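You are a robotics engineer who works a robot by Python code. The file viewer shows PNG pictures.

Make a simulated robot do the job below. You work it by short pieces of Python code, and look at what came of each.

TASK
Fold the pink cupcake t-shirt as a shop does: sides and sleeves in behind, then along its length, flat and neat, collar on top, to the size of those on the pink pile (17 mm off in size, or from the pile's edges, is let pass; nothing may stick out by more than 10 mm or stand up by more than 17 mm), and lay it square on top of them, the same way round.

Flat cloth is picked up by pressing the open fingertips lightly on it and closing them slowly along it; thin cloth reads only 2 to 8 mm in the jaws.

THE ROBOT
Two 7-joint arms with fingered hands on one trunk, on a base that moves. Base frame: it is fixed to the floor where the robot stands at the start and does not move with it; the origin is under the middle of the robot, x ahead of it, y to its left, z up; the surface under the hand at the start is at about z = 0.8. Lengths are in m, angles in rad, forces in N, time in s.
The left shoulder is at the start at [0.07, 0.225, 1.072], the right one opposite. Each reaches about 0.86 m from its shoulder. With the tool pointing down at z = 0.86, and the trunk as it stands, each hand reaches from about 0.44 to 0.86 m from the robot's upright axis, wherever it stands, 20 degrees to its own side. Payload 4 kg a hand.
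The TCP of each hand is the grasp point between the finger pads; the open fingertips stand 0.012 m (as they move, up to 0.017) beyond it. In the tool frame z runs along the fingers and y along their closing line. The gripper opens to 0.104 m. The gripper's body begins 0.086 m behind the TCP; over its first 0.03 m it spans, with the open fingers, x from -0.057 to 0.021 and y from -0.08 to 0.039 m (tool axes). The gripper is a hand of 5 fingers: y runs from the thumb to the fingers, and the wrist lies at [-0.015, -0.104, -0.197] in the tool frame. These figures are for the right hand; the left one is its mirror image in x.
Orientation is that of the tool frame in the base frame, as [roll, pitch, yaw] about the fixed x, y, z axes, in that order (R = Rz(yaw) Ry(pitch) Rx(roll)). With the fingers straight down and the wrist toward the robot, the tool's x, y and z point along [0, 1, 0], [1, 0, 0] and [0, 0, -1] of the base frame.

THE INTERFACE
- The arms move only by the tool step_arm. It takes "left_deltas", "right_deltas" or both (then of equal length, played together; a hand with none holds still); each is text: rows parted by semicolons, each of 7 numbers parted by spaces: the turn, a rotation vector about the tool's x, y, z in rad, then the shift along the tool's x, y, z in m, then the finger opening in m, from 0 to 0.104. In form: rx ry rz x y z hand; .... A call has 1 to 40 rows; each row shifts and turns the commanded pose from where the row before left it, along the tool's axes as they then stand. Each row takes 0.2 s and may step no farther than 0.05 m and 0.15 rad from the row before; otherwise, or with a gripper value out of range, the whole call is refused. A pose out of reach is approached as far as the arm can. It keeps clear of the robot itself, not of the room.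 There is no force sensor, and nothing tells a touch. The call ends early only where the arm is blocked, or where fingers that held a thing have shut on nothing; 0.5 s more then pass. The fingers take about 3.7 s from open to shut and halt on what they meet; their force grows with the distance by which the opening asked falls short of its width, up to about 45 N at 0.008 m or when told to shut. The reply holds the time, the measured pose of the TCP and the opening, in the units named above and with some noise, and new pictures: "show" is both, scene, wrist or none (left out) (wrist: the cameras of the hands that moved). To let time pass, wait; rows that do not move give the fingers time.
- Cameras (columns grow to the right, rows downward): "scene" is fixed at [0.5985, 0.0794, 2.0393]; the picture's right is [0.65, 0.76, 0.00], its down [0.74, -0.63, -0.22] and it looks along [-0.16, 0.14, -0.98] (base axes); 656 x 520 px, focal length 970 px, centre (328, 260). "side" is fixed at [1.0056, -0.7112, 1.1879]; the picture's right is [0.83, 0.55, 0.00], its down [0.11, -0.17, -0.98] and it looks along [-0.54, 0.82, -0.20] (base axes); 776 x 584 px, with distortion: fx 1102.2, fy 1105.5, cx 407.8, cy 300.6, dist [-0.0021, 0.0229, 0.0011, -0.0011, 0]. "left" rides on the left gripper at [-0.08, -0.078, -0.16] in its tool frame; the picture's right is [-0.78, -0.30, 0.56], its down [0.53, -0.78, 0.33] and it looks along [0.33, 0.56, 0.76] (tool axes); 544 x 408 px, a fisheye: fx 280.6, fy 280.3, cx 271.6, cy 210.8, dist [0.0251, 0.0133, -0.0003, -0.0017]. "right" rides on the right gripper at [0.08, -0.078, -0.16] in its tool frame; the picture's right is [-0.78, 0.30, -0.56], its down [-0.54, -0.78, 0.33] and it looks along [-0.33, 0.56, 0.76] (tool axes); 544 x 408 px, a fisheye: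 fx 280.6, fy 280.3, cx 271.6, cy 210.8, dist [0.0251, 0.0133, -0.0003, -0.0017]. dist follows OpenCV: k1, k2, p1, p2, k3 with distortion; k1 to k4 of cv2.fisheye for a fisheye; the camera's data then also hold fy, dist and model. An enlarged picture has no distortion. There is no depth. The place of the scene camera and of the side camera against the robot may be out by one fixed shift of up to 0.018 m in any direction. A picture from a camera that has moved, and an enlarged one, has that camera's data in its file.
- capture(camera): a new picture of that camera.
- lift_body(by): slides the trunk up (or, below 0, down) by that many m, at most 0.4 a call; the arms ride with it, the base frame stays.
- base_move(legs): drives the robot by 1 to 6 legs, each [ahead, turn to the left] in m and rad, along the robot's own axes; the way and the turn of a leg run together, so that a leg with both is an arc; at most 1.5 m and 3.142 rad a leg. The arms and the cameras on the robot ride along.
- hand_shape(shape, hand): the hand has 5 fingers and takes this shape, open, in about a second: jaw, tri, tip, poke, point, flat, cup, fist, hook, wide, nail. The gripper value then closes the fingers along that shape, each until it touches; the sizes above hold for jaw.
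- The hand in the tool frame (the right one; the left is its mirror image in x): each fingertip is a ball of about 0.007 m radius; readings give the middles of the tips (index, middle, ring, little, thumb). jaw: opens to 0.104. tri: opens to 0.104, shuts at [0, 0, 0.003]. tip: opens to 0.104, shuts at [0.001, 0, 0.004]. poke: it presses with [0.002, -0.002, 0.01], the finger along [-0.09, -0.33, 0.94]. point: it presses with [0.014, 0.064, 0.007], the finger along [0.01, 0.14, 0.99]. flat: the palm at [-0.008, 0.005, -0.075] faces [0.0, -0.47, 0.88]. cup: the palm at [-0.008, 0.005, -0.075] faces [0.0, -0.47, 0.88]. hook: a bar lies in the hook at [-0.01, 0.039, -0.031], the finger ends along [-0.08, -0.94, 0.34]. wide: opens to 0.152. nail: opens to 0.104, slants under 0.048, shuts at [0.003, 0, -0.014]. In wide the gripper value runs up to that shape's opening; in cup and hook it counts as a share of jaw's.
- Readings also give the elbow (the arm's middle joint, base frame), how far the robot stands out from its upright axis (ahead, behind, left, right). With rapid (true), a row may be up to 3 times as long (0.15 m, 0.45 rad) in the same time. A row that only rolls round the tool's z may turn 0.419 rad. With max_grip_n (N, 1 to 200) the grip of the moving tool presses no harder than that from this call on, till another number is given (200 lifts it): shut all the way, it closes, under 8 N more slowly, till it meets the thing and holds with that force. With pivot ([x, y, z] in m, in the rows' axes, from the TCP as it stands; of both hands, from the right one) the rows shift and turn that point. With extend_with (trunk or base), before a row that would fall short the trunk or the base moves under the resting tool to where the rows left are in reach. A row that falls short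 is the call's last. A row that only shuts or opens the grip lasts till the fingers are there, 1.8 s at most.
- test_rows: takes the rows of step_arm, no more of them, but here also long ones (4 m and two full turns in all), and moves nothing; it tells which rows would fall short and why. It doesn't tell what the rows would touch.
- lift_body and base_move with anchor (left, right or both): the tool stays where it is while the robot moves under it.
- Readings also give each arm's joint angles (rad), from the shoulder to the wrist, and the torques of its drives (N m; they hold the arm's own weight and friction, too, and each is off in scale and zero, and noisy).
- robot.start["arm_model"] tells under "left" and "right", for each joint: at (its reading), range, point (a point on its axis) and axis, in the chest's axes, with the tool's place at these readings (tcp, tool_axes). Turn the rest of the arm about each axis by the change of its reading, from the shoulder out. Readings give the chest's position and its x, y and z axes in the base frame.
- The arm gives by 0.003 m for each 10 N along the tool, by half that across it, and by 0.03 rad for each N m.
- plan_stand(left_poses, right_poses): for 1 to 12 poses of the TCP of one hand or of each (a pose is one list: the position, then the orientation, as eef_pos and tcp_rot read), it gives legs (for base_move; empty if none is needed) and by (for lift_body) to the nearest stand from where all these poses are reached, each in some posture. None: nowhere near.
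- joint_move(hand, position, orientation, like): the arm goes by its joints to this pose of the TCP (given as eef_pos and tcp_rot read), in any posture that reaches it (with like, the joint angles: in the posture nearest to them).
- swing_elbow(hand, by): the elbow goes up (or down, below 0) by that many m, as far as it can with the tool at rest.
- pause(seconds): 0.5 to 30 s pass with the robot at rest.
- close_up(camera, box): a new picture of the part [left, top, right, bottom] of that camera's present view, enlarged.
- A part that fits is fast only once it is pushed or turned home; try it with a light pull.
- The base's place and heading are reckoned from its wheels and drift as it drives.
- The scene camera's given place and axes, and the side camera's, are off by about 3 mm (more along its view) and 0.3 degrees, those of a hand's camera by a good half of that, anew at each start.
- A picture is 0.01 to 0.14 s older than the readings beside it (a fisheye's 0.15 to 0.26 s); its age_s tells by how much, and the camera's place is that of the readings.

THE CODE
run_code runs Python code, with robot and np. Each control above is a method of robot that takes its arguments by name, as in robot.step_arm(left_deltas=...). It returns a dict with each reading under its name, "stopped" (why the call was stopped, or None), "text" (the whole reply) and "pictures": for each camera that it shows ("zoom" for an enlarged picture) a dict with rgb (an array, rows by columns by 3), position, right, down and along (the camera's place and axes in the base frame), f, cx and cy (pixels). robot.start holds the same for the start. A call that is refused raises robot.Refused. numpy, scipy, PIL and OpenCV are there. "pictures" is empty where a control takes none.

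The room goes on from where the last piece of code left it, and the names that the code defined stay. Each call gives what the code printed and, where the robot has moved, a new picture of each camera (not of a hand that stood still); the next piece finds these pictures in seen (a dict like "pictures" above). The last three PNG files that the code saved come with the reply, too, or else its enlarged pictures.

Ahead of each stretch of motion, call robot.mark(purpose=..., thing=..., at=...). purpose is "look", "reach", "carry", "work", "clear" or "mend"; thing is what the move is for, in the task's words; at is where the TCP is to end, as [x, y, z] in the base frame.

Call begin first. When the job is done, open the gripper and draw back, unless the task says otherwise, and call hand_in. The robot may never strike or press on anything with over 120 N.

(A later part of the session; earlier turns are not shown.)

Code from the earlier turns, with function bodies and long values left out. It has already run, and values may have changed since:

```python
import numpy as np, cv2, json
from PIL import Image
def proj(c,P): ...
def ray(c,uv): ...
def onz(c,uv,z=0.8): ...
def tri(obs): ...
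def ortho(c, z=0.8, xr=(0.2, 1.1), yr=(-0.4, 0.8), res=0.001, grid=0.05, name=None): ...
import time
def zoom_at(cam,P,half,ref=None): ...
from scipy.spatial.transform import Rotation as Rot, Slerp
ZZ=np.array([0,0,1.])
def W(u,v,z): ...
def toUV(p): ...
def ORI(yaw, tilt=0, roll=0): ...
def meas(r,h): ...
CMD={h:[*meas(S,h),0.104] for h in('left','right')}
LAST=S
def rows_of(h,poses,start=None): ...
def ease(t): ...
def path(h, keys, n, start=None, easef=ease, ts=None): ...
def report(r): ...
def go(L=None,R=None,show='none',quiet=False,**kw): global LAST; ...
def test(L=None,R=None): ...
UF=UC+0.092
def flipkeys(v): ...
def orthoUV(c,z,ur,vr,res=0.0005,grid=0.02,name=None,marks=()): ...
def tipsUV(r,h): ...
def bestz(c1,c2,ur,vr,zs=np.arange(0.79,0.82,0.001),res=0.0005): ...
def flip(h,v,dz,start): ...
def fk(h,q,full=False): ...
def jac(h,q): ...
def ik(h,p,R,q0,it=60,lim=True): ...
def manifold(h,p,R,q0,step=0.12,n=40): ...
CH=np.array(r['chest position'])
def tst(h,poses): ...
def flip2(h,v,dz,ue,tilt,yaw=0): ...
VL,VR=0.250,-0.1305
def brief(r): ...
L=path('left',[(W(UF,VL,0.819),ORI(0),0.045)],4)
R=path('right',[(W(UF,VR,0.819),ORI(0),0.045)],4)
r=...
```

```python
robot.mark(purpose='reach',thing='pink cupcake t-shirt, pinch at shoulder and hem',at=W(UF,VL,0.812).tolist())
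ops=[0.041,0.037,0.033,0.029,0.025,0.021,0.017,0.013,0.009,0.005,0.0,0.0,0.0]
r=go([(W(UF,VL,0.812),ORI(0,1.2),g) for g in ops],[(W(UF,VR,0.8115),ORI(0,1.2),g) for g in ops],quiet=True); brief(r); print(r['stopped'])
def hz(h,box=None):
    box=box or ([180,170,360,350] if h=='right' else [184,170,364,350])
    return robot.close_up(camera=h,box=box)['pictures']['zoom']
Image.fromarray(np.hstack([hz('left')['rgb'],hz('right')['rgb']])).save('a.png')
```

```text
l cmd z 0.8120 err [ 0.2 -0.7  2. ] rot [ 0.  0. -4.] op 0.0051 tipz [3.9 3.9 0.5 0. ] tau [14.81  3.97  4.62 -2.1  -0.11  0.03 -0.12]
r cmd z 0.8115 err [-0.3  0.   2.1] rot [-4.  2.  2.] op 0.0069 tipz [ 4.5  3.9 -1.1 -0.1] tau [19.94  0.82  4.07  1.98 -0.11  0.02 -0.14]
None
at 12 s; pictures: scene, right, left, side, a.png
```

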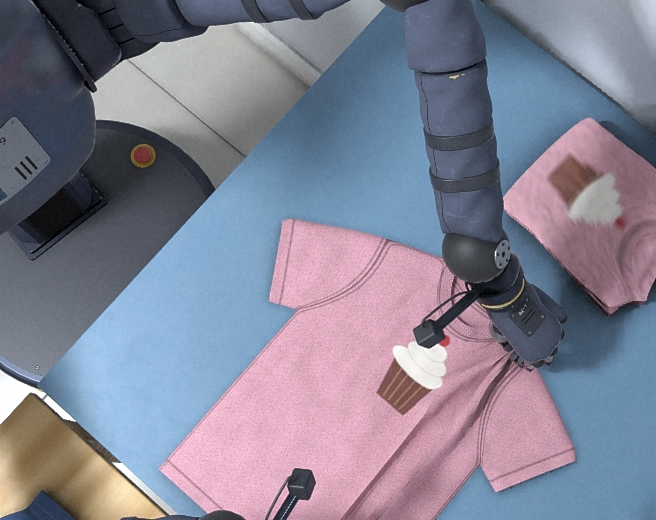

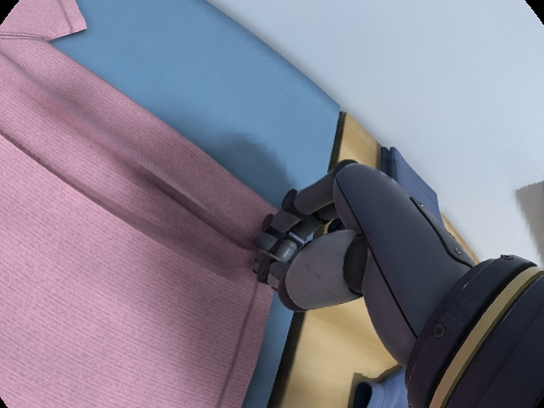

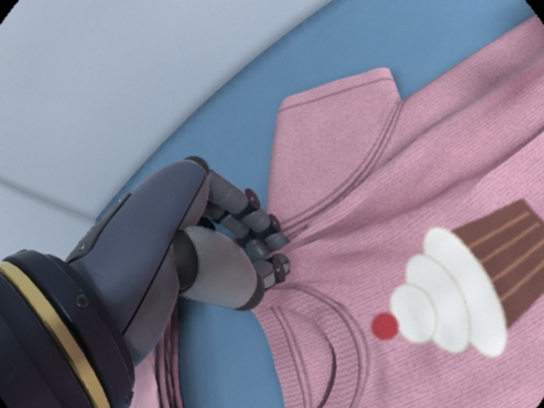

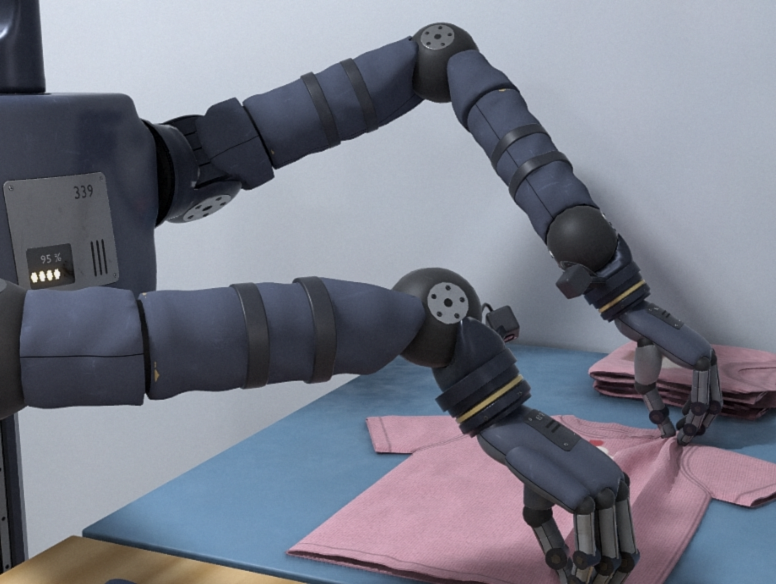

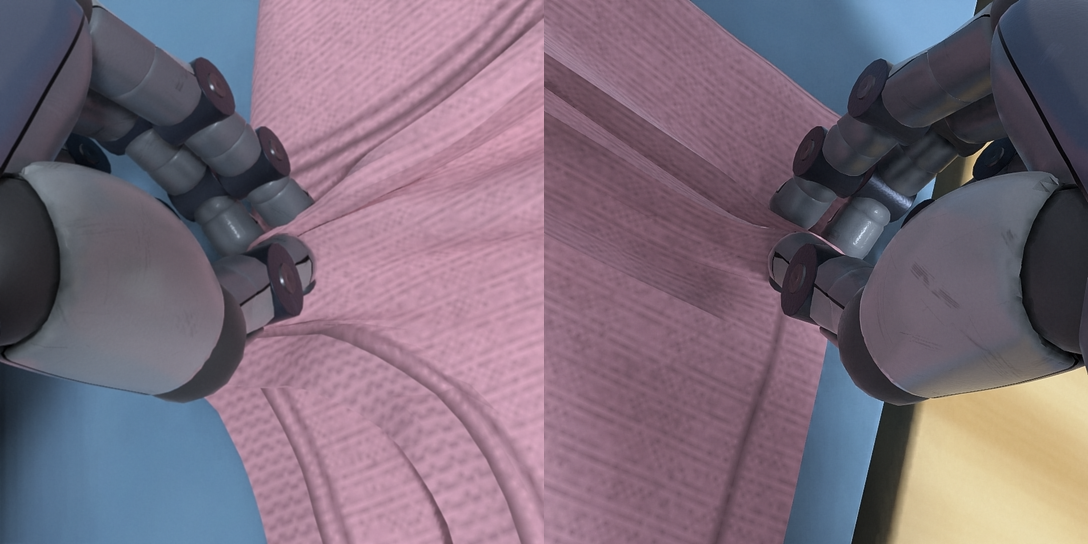

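```python
print(LAST['t'], {h:(toUV(CMD[h][0]),CMD[h][2]) for h in CMD})
P2=dict(seen)
orthoUV(P2['scene'],0.805,(0.28,0.90),(-0.22,0.36),0.0006,name='a.png')
a=orthoUV(P2['left'],0.805,(0.52,0.88),(0.04,0.34),0.0005); b=orthoUV(P2['right'],0.805,(0.52,0.88),(-0.2,0.14),0.0005)
Image.fromarray(np.hstack([a,b])).save('b.png')
```

```text
12.2 {'left': (array([0.677, 0.25 , 0.812]), 0.0), 'right': (array([ 0.677, -0.13 ,  0.811]), 0.0)}
at 12 s; pictures: a.png, b.png
```

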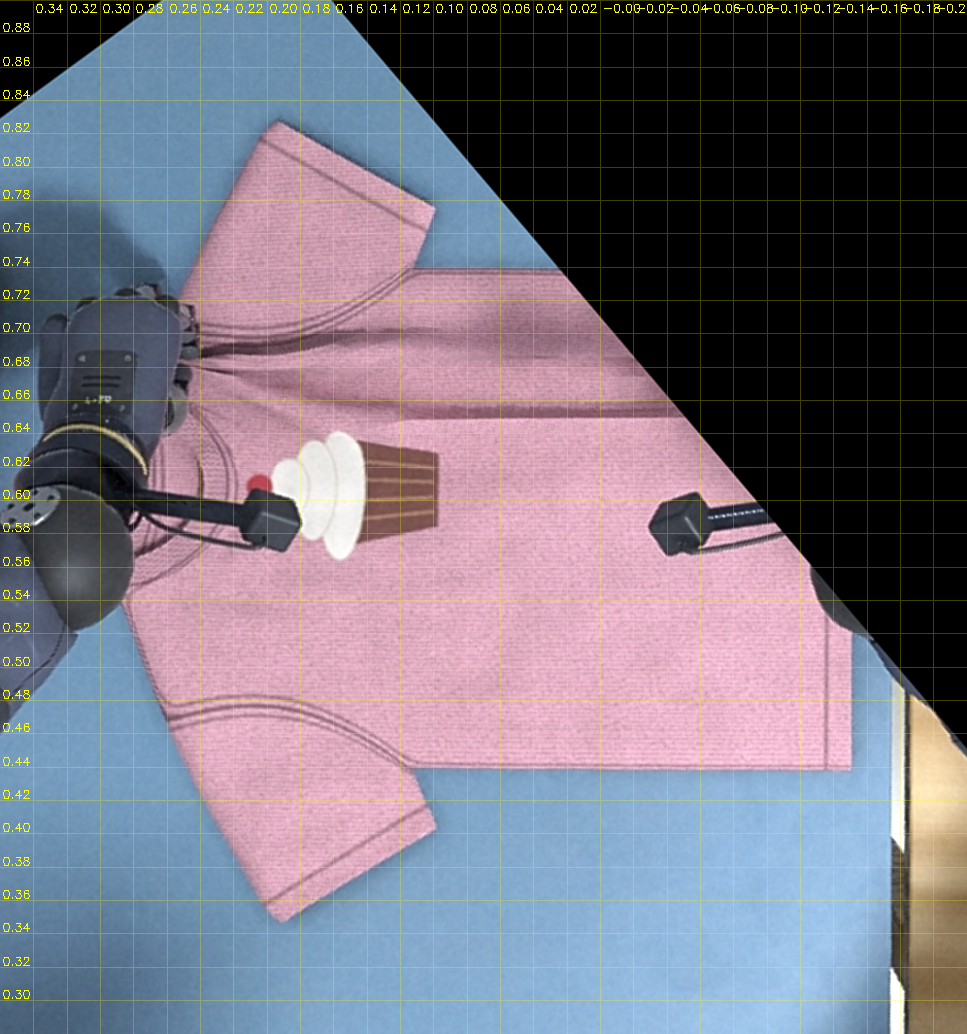

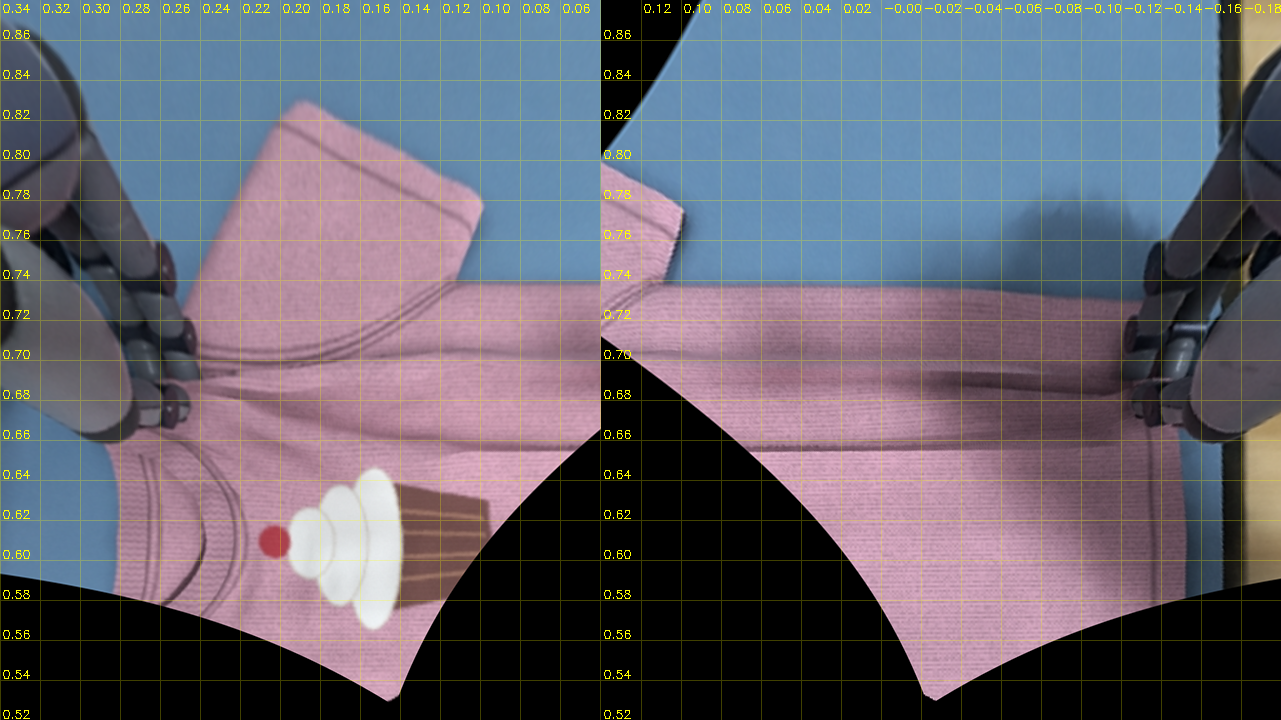

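```python
robot.mark(purpose='work',thing='pink cupcake t-shirt, lift by the fold line to turn it over with the first side folded behind',at=W(UF,VL,0.872).tolist())
r=robot.lift_body(by=0.06); LAST=r
dz=r['chest position'][2]-CH[2]; print(dz); CH=np.array(r['chest position'])
for h in CMD: CMD[h][0]=CMD[h][0]+ZZ*0.06
report(r)
a=robot.close_up(camera='side',box=[400,330,776,584])['pictures']['zoom']['rgb']; Image.fromarray(a).save('b.png')
Image.fromarray(np.hstack([hz('left')['rgb'],hz('right')['rgb']])).save('a.png')
```

```text
0.06010000000000004
t 13.5 stopped None
left uvz [0.677 0.25  0.871] err mm [ 0.3 -0.4 -0.8] rot err [ 0.001  0.002 -0.004] open 0.0039 elbow [0.355 0.39  1.254]
   q [-0.988, 2.398, 0.421, 1.618, 1.201, -0.478, 1.316] tau [17.14, 4.1, 5.56, -2.65, -0.21, 0.1, 0.01]
   tips [[-0.006, 0.0112, 0.0037], [0.0111, 0.0098, 0.0039], [0.0265, 0.0028, -0.0007], [-0.0009, -0.0056, 0.0]] low z [0.861 0.861 0.865 0.876 0.864]
right uvz [ 0.677 -0.131  0.87 ] err mm [-0.  -0.1 -1.1] rot err [ 0.    -0.     0.002] open 0.0054 elbow [ 0.335 -0.351  1.067]
   q [1.358, 0.265, -1.426, 1.229, -2.299, 1.129, -2.241] tau [23.1, 0.94, 5.4, 2.94, -0.4, -0.23, -0.16]
   tips [[0.007, 0.0123, 0.0045], [-0.011, 0.0106, 0.0039], [-0.0269, 0.005, -0.0009], [0.0018, -0.0032, 0.0011]] low z [0.859 0.86  0.864 0.876 0.862]
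at 14 s; pictures: scene, right, left, side, b.png, a.png
```

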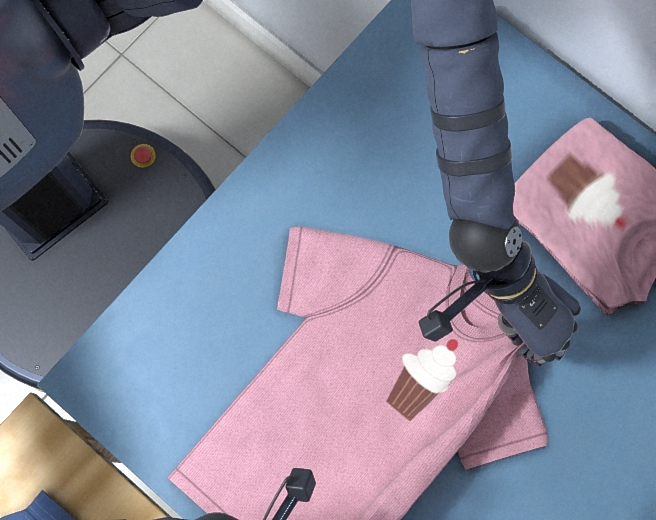

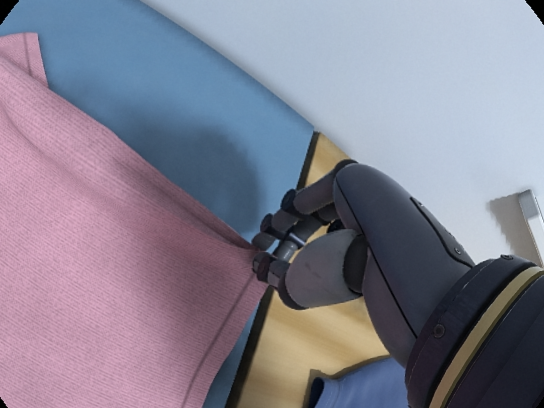

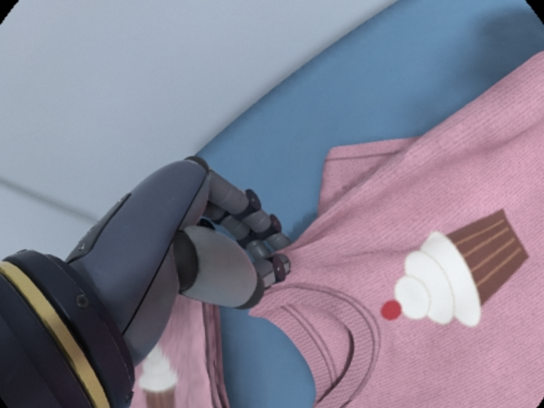

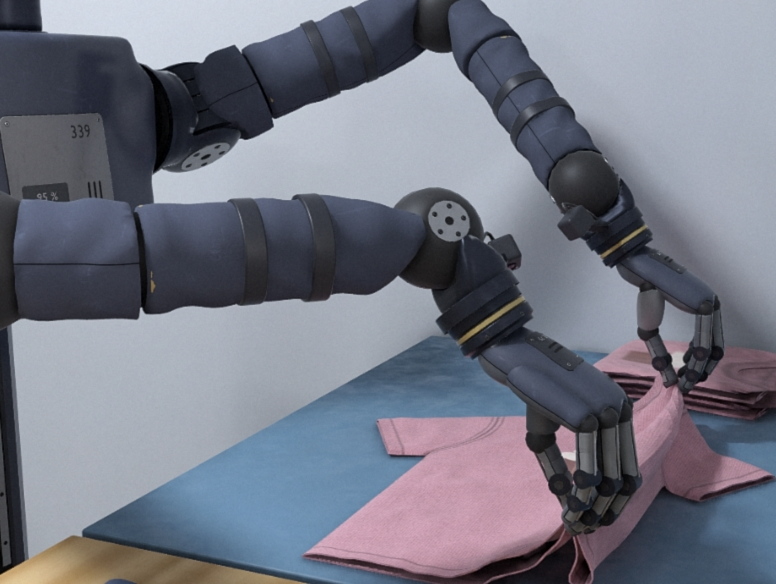

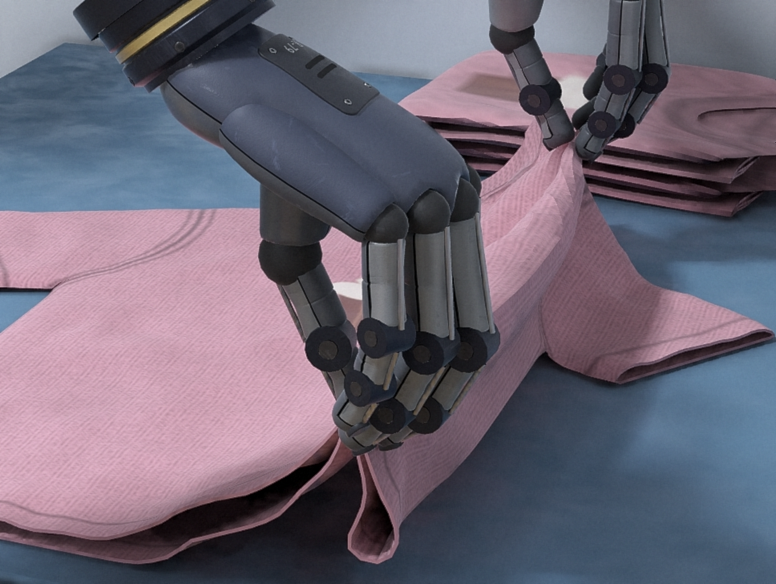

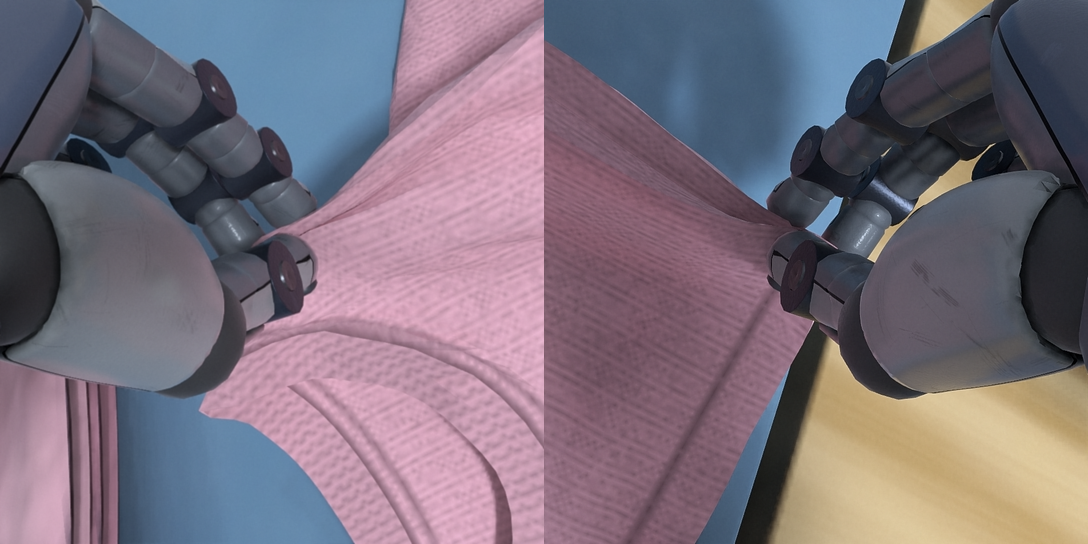

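```python
VL2,VR2=0.252,-0.1325
def up(h,v): return path(h,[(W(UF+0.035,v,1.02),ORI(0,14),0.0),(W(0.815,v,1.175),ORI(0,28),0.0)],20)
def down(h,v,start=None,ue=0.475): return path(h,[(W(0.74,v,1.135),ORI(0,26),0.0),(W(0.60,v,1.00),ORI(0,22),0.0),(W(ue,v,0.825),ORI(0,20),0.0)],20,start=start)
L=up('left',VL2); R=up('right',VR2)
test(L+down('left',VL2,L[-1]),R+down('right',VR2,R[-1]))
robot.mark(purpose='work',thing='pink cupcake t-shirt, hang it to turn it over',at=L[-1][0].tolist())
t0=time.time(); r=go(L,R); print(time.time()-t0)
```

```text
left max step 0.0374 max turn 0.036
right max step 0.0374 max turn 0.036
every row is in reach
left fingertips at the last pose, as now bent (base frame): [[0.441, 0.321, 0.825], [0.437, 0.338, 0.825], [0.427, 0.352, 0.826], [0.422, 0.368, 0.838], [0.424, 0.323, 0.822]]
right fingertips at the last pose, as now bent (base frame): [[0.502, -0.045, 0.826], [0.504, -0.063, 0.825], [0.499, -0.08, 0.827], [0.5, -0.096, 0.839], [0.488, -0.052, 0.823]]
t 18.4 stopped None
left uvz [0.815 0.253 1.175] err mm [ 0.2  0.5 -0.2] rot err [0.    0.002 0.   ] open 0.0036 elbow [0.338 0.372 1.303]
   q [-0.812, 2.464, 0.707, 1.183, 1.468, -0.545, 0.843] tau [17.94, 5.36, 6.17, -4.14, -0.52, 0.81, 0.01]
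   tips [[-0.006, 0.0112, 0.0047], [0.0111, 0.0098, 0.0039], [0.0265, 0.0028, -0.0007], [-0.0008, -0.0035, 0.0009]] low z [1.169 1.169 1.17  1.18  1.165]
right uvz [ 0.815 -0.131  1.175] err mm [-0.   1.1 -0.1] rot err [ 0.002  0.002 -0.004] open 0.0054 elbow [ 0.355 -0.254  1.205]
   q [1.775, -0.038, -1.276, 0.552, -2.225, 0.871, -2.599] tau [23.42, 2.64, 1.56, 2.27, -0.5, -0.75, -0.03]
   tips [[0.007, 0.0123, 0.0045], [-0.011, 0.0106, 0.0039], [-0.0269, 0.005, -0.0009], [0.0021, -0.003, 0.0003]] low z [1.17  1.169 1.171 1.181 1.166]
77.13863110542297
at 19 s; pictures: scene, right, left, side
```

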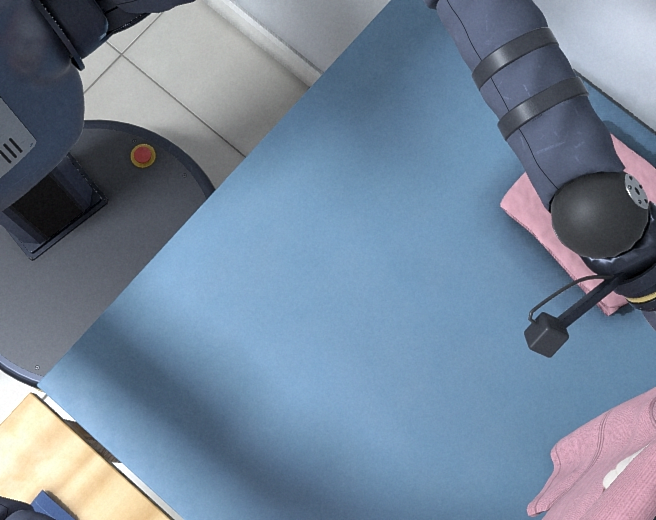

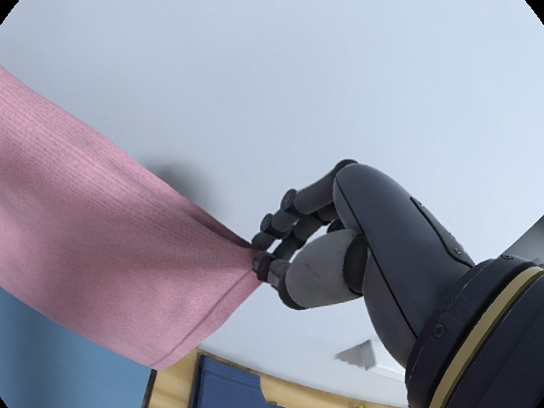

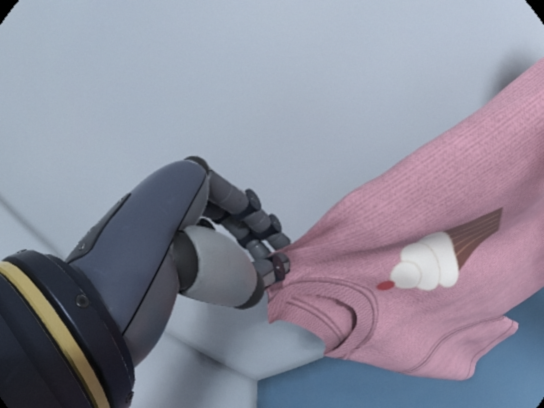

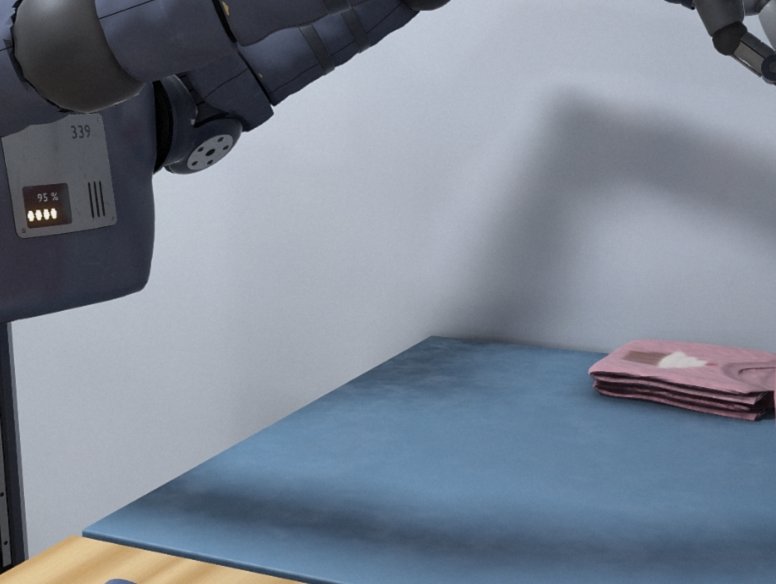

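```python
P3=dict(seen)
zs=robot.close_up(camera='scene',box=[480,370,656,520])['pictures']['zoom']
zl=robot.close_up(camera='left',box=[300,180,544,408])['pictures']['zoom']
Image.fromarray(zs['rgb']).save('a.png'); Image.fromarray(zl['rgb']).save('b.png')
for n,a,b in [('cuff low',(528,513),(517,325)),('cuff top',(552,447),(473,372))]:
    p,e=tri([(P3['scene'],np.array(a,float)),(P3['left'],np.array(b,float))]); print(n,toUV(p),e)
```

```text
cuff low [0.806 0.096 0.892] [array([-0.3, -0.1]), array([-0.2, -0.1])]
cuff top [0.782 0.173 0.89 ] [array([-0.7, -0. ]), array([-0.5, -0.3])]
at 19 s; pictures: a.png, b.png
```

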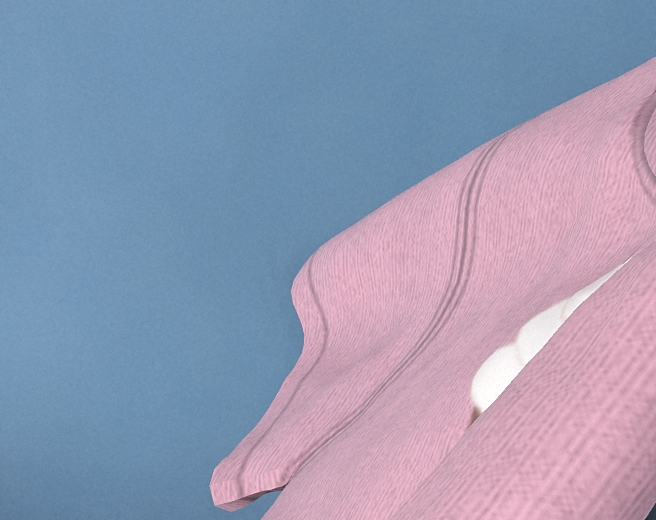

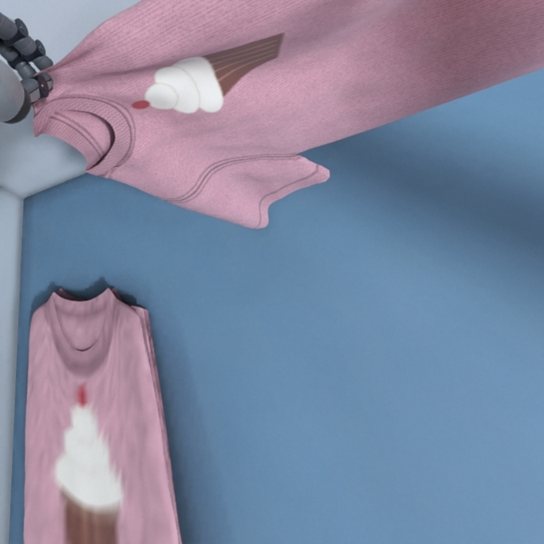

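```python
def down(h,v,ue=0.46,tl=15): return path(h,[(W(0.785,v,1.15),ORI(0,27),0.0),(W(0.70,v,1.07),ORI(0,24),0.0),(W(0.58,v,0.95),ORI(0,20),0.0),(W(ue+0.03,v,0.85),ORI(0,tl+1),0.0),(W(ue,v,0.826),ORI(0,tl),0.0)],26,easef=lambda t:0.5*t+0.5*ease(t))
L=down('left',VL2); R=down('right',VR2)
a,b=tst('left',L),tst('right',R); print(a,b)
if a==b=='OK':
    robot.mark(purpose='work',thing='pink cupcake t-shirt, lay it face down with the first side and sleeve folded in',at=L[-1][0].tolist())
    r=go(L,R)
```

```text
OK OK
t 24.8 stopped None
left uvz [0.46  0.252 0.826] err mm [ 0.4 -0.5  0.2] rot err [ 0.001 -0.003 -0.002] open 0.0036 elbow [0.233 0.514 1.163]
   q [-0.956, 1.805, 0.223, 2.454, -0.028, -1.07, 1.923] tau [7.86, 6.26, 5.23, 2.69, -0.6, -0.25, -0.04]
   tips [[-0.006, 0.0112, 0.0047], [0.0111, 0.0098, 0.0039], [0.0265, 0.0028, -0.0007], [-0.0008, -0.0035, 0.0009]] low z [0.818 0.818 0.821 0.831 0.817]
right uvz [ 0.46  -0.132  0.826] err mm [-0.2  0.4  0.3] rot err [ 0.003  0.002 -0.   ] open 0.0054 elbow [ 0.297 -0.431  1.117]
   q [1.552, 0.532, -2.082, 2.218, -2.855, 1.347, -1.236] tau [16.59, 0.98, 5.48, 1.8, -0.78, 0.52, -0.16]
   tips [[0.007, 0.0123, 0.0045], [-0.011, 0.0106, 0.0039], [-0.0269, 0.005, -0.0009], [0.0027, -0.0028, 0.0006]] low z [0.818 0.818 0.821 0.833 0.818]
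at 25 s; pictures: scene, right, left, side
```

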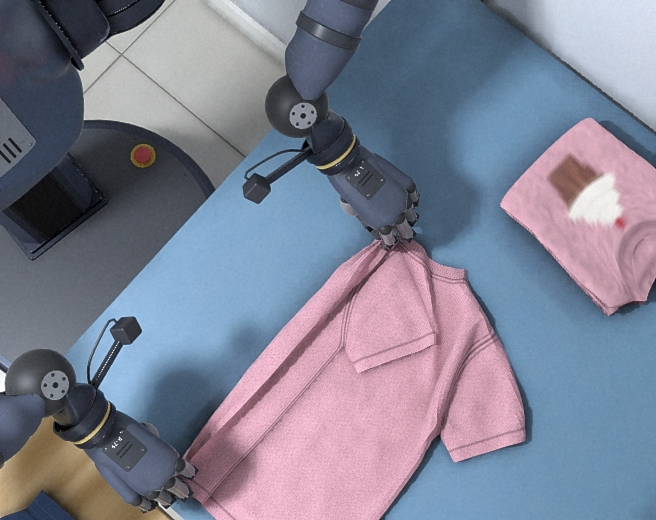

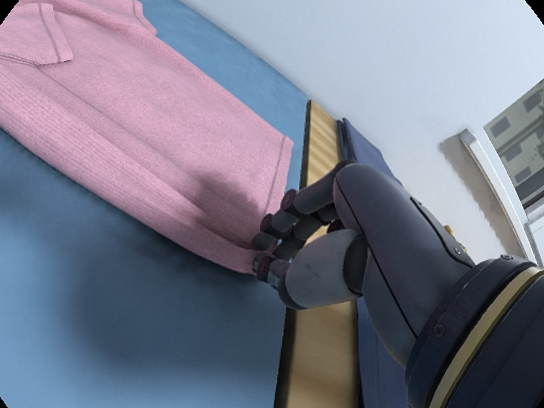

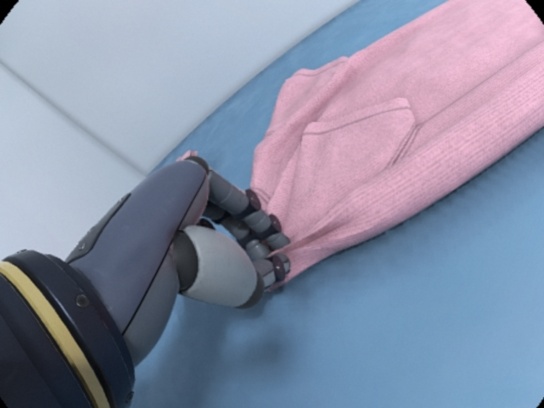

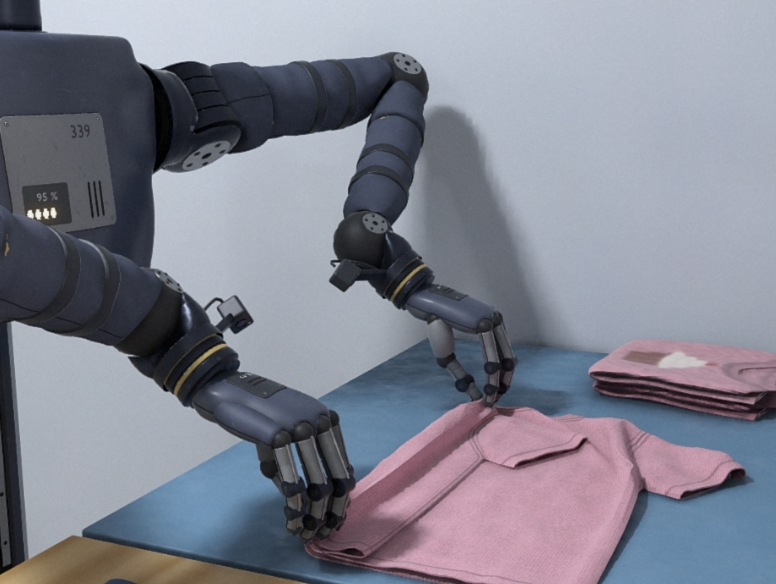

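```python
def survey(name='a.png',z=0.806,ur=(0.38,0.86),vr=(-0.2,0.36),res=0.0005,marks=()):
    # mosaic of enlarged scene pictures, rectified
    c=robot.capture(camera='scene')['pictures']['scene']
    cs=[W(u,v,z) for u in ur for v in vr]; uv=proj(c,np.array(cs))
    l,t=np.clip(uv.min(0),0,[600,470]); r_,b=np.clip(uv.max(0),50,[656,520])
    zc=robot.close_up(camera='scene',box=[int(l),int(t),int(r_),int(b)])['pictures']['zoom']
    orthoUV(zc,z,ur,vr,res,name=name,marks=marks); return zc
zc=survey()
Image.fromarray(robot.close_up(camera='side',box=[280,340,776,584])['pictures']['zoom']['rgb']).save('b.png')
```

```text
at 25 s; pictures: a.png, b.png
```

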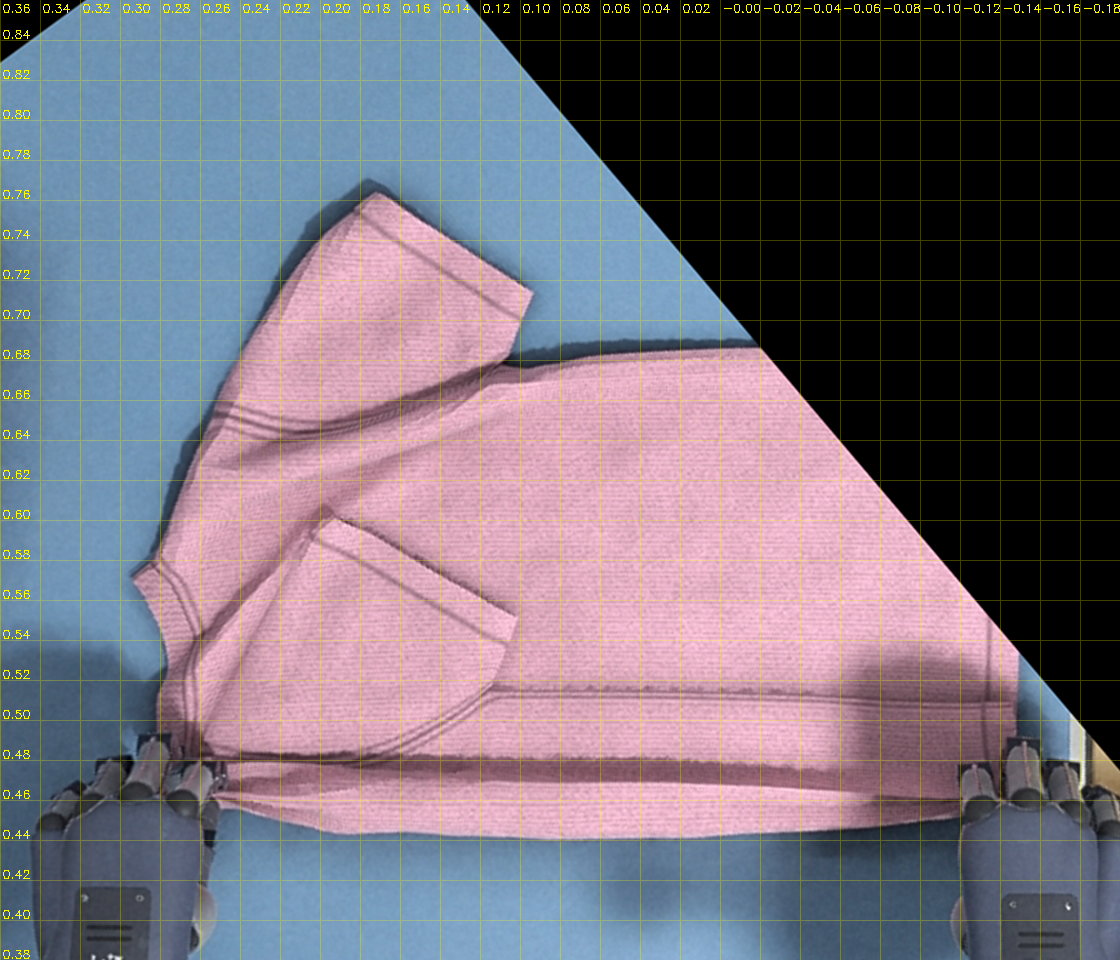

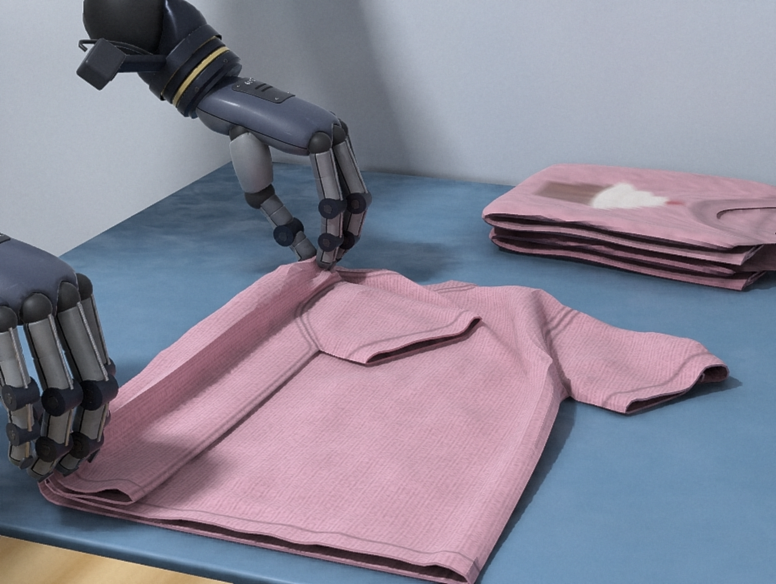

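```python
L=path('left',[(W(0.43,VL2+0.002,0.821),ORI(0,6),0.0)],5); R=path('right',[(W(0.435,VR2,0.821),ORI(0,6),0.0)],5)
a,b=tst('left',L),tst('right',R); print(a,b)
if a==b=='OK':
    robot.mark(purpose='work',thing='pink cupcake t-shirt, draw it flat',at=L[-1][0].tolist())
    r=go(L,R); zc=survey(ur=(0.36,0.84))
```

```text
OK OK
t 26.0 stopped None
left uvz [0.43  0.254 0.822] err mm [ 0.3 -0.4  0.5] rot err [-0.002 -0.     0.002] open 0.0036 elbow [0.217 0.52  1.166]
   q [-0.771, 1.765, 0.103, 2.491, 0.204, -1.03, 1.759] tau [6.24, 8.03, 5.53, 2.91, -0.49, -0.27, 0.04]
   tips [[-0.006, 0.0112, 0.0047], [0.0111, 0.0098, 0.0039], [0.0265, 0.0028, -0.0007], [-0.0008, -0.0035, 0.0009]] low z [0.811 0.812 0.816 0.826 0.813]
right uvz [ 0.436 -0.132  0.822] err mm [0.7 0.5 0.6] rot err [-0.002  0.002  0.   ] open 0.0051 elbow [ 0.296 -0.434  1.126]
   q [1.581, 0.543, -2.054, 2.234, -2.658, 1.306, -1.297] tau [15.22, 2.18, 4.24, 2.31, -0.66, 0.62, -0.09]
   tips [[0.007, 0.0123, 0.0045], [-0.011, 0.0106, 0.0039], [-0.0269, 0.005, -0.0009], [0.0027, -0.0028, 0.0006]] low z [0.811 0.812 0.816 0.827 0.814]
at 26 s; pictures: scene, right, left, side, a.png
```

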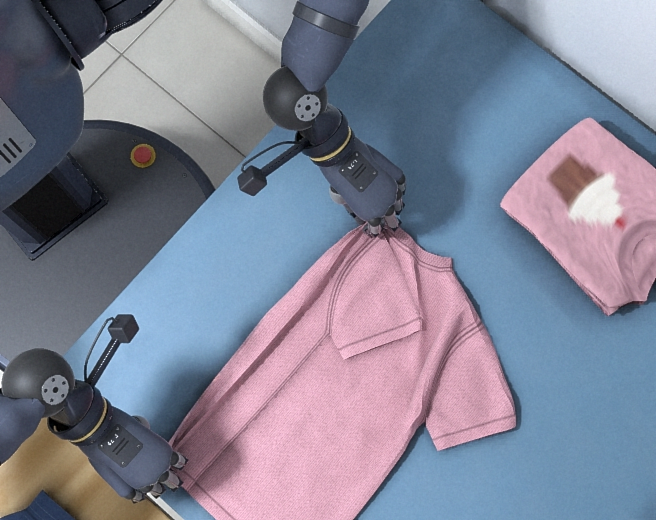

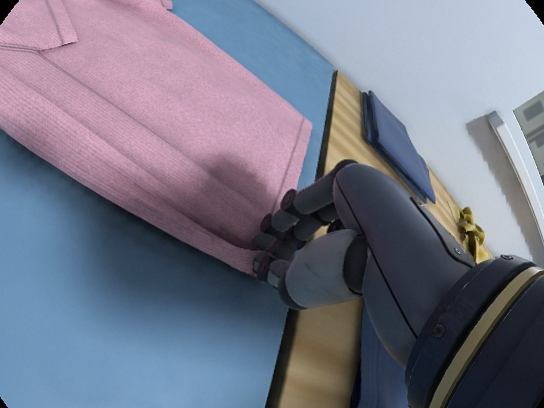

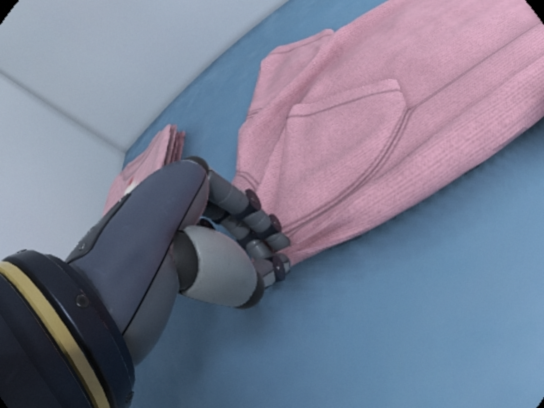

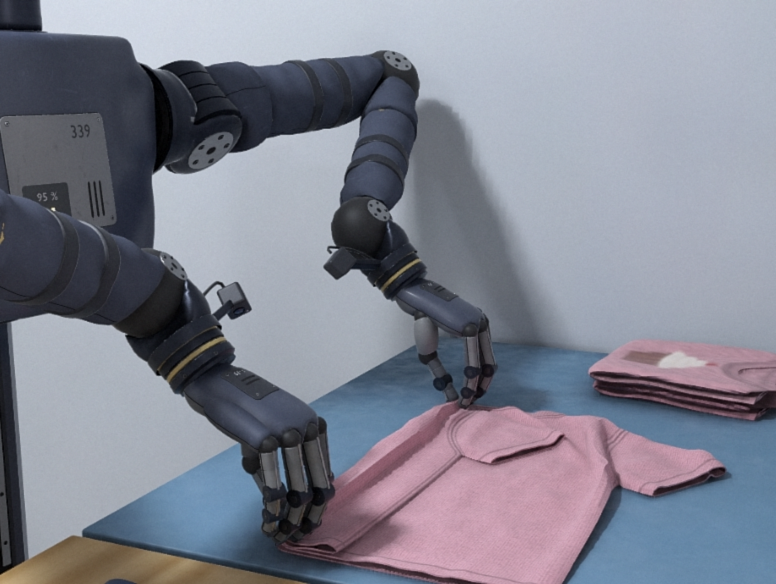

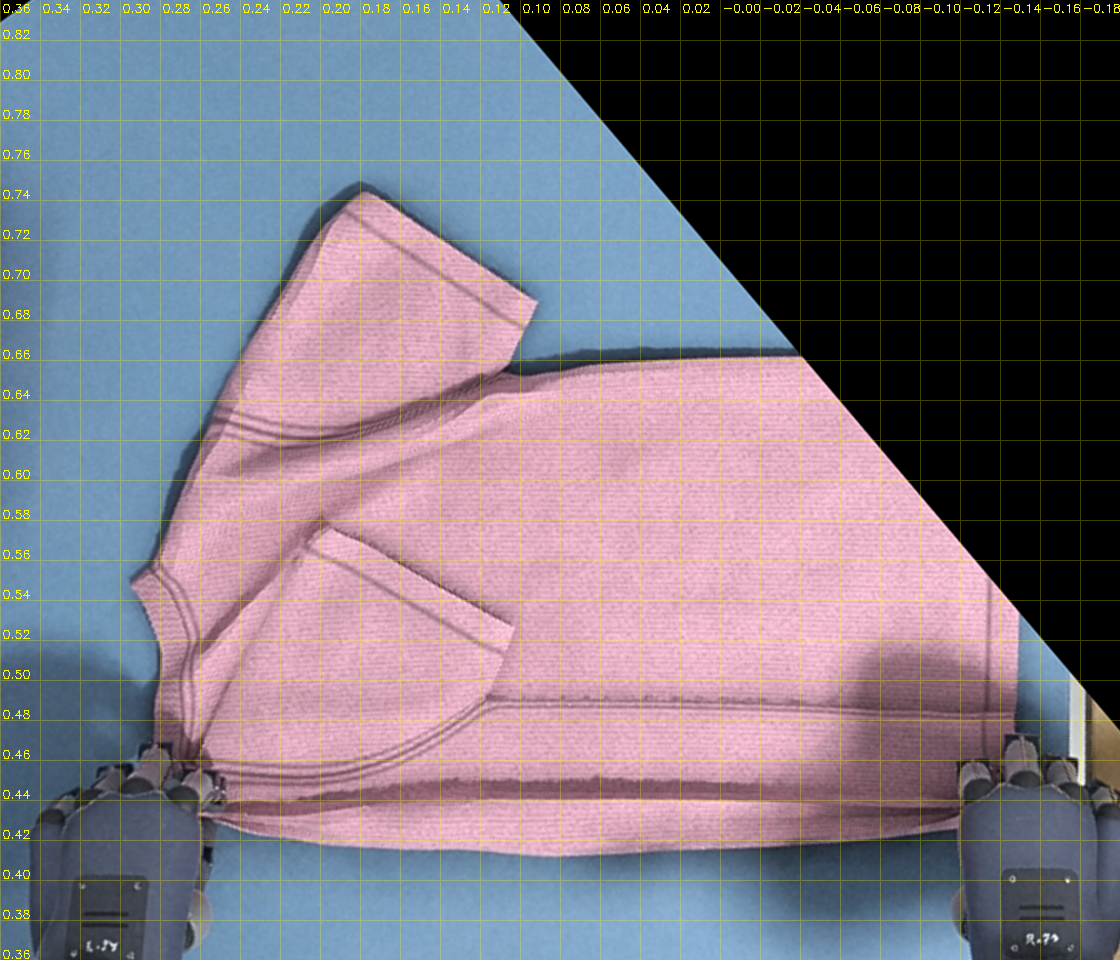

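```python
def rel(h,u,v):
    return [(W(u,v,0.822),ORI(0,7),0.012),(W(u-0.002,v,0.824),ORI(0,7),0.022),(W(u-0.004,v,0.828),ORI(0,6),0.032),(W(u-0.004,v,0.838),ORI(0,5),0.036),(W(u,v,0.86),ORI(0,3),0.036),(W(u+0.02,v,0.89),ORI(0,0),0.036),(W(u+0.05,v,0.915),ORI(0,0),0.036),(W(u+0.075,v,0.93),ORI(0,0),0.036),(W(u+0.085,v,0.935),ORI(0,0),0.036)]
L=rel('left',0.43,0.254); R=rel('right',0.435,VR2)
a,b=tst('left',L),tst('right',R); print(a,b)
if a==b=='OK':
    robot.mark(purpose='clear',thing='pink cupcake t-shirt, let go of the first fold',at=L[-1][0].tolist())
    r=go(L,R); zc=survey(ur=(0.36,0.84))
```

```text
row 4 (row 4: joint 4 at its end (1 is at the shoulder); short by 0.009 m and 0.017 rad; another posture of the arm reaches the la OK
at 26 s; pictures: scene, side
```

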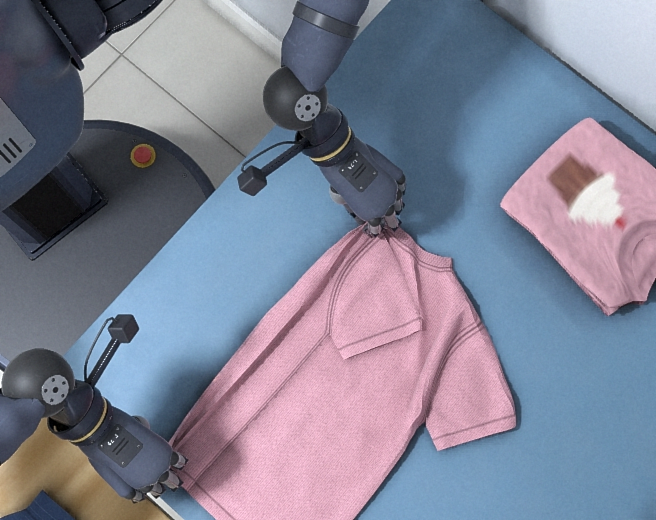

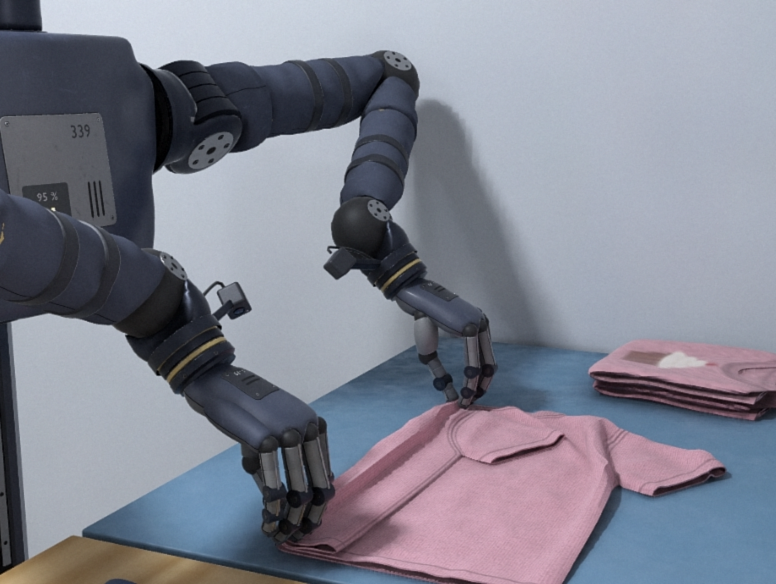

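```python
def rel(h,u,v):
    return [(W(u,v,0.822),ORI(0,6),0.012),(W(u-0.001,v,0.824),ORI(0,5),0.022),(W(u-0.002,v,0.828),ORI(0,3),0.032),(W(u-0.002,v,0.838),ORI(0,1),0.036),(W(u+0.003,v,0.86),ORI(0,-2),0.036),(W(u+0.025,v,0.89),ORI(0,-2),0.036),(W(u+0.055,v,0.915),ORI(0,0),0.036),(W(u+0.08,v,0.93),ORI(0,0),0.036),(W(u+0.09,v,0.935),ORI(0,0),0.036)]
L=rel('left',0.43,0.254); R=rel('right',0.435,VR2)
a,b=tst('left',L),tst('right',R); print(a,b)
if a==b=='OK':
    robot.mark(purpose='clear',thing='pink cupcake t-shirt, let go of the first fold',at=L[-1][0].tolist())
    r=go(L,R); zc=survey(ur=(0.36,0.84))
    Image.fromarray(robot.close_up(camera='side',box=[250,340,746,584])['pictures']['zoom']['rgb']).save('b.png')
```

```text
OK OK
t 28.5 stopped None
left uvz [0.521 0.253 0.936] err mm [ 0.6 -0.7  0.8] rot err [ 0.    -0.003  0.002] open 0.0354 elbow [0.238 0.471 1.288]
   q [-0.405, 2.133, 0.155, 2.238, 1.063, -0.757, 1.417] tau [10.57, 8.51, 6.03, -1.28, -0.53, 0.08, 0.03]
   tips [[-0.0061, 0.0248, 0.0041], [0.0116, 0.0263, 0.003], [0.0265, 0.0262, -0.0001], [0.0, -0.0257, 0.0027]] low z [0.925 0.926 0.929 0.941 0.926]
right uvz [ 0.525 -0.133  0.936] err mm [ 0.2 -0.   1.3] rot err [ 0.002 -0.002  0.002] open 0.036 elbow [ 0.294 -0.423  1.201]
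   q [1.824, 0.511, -1.861, 1.93, -2.073, 1.173, -1.726] tau [17.72, 1.27, 5.95, -0.35, -0.67, 0.05, -0.06]
   tips [[0.0054, 0.0243, 0.0041], [-0.0113, 0.0247, 0.0034], [-0.0273, 0.025, -0.0001], [-0.0008, -0.0262, 0.0032]] low z [0.925 0.926 0.929 0.942 0.926]
at 28 s; pictures: scene, right, left, side, a.png, b.png
```

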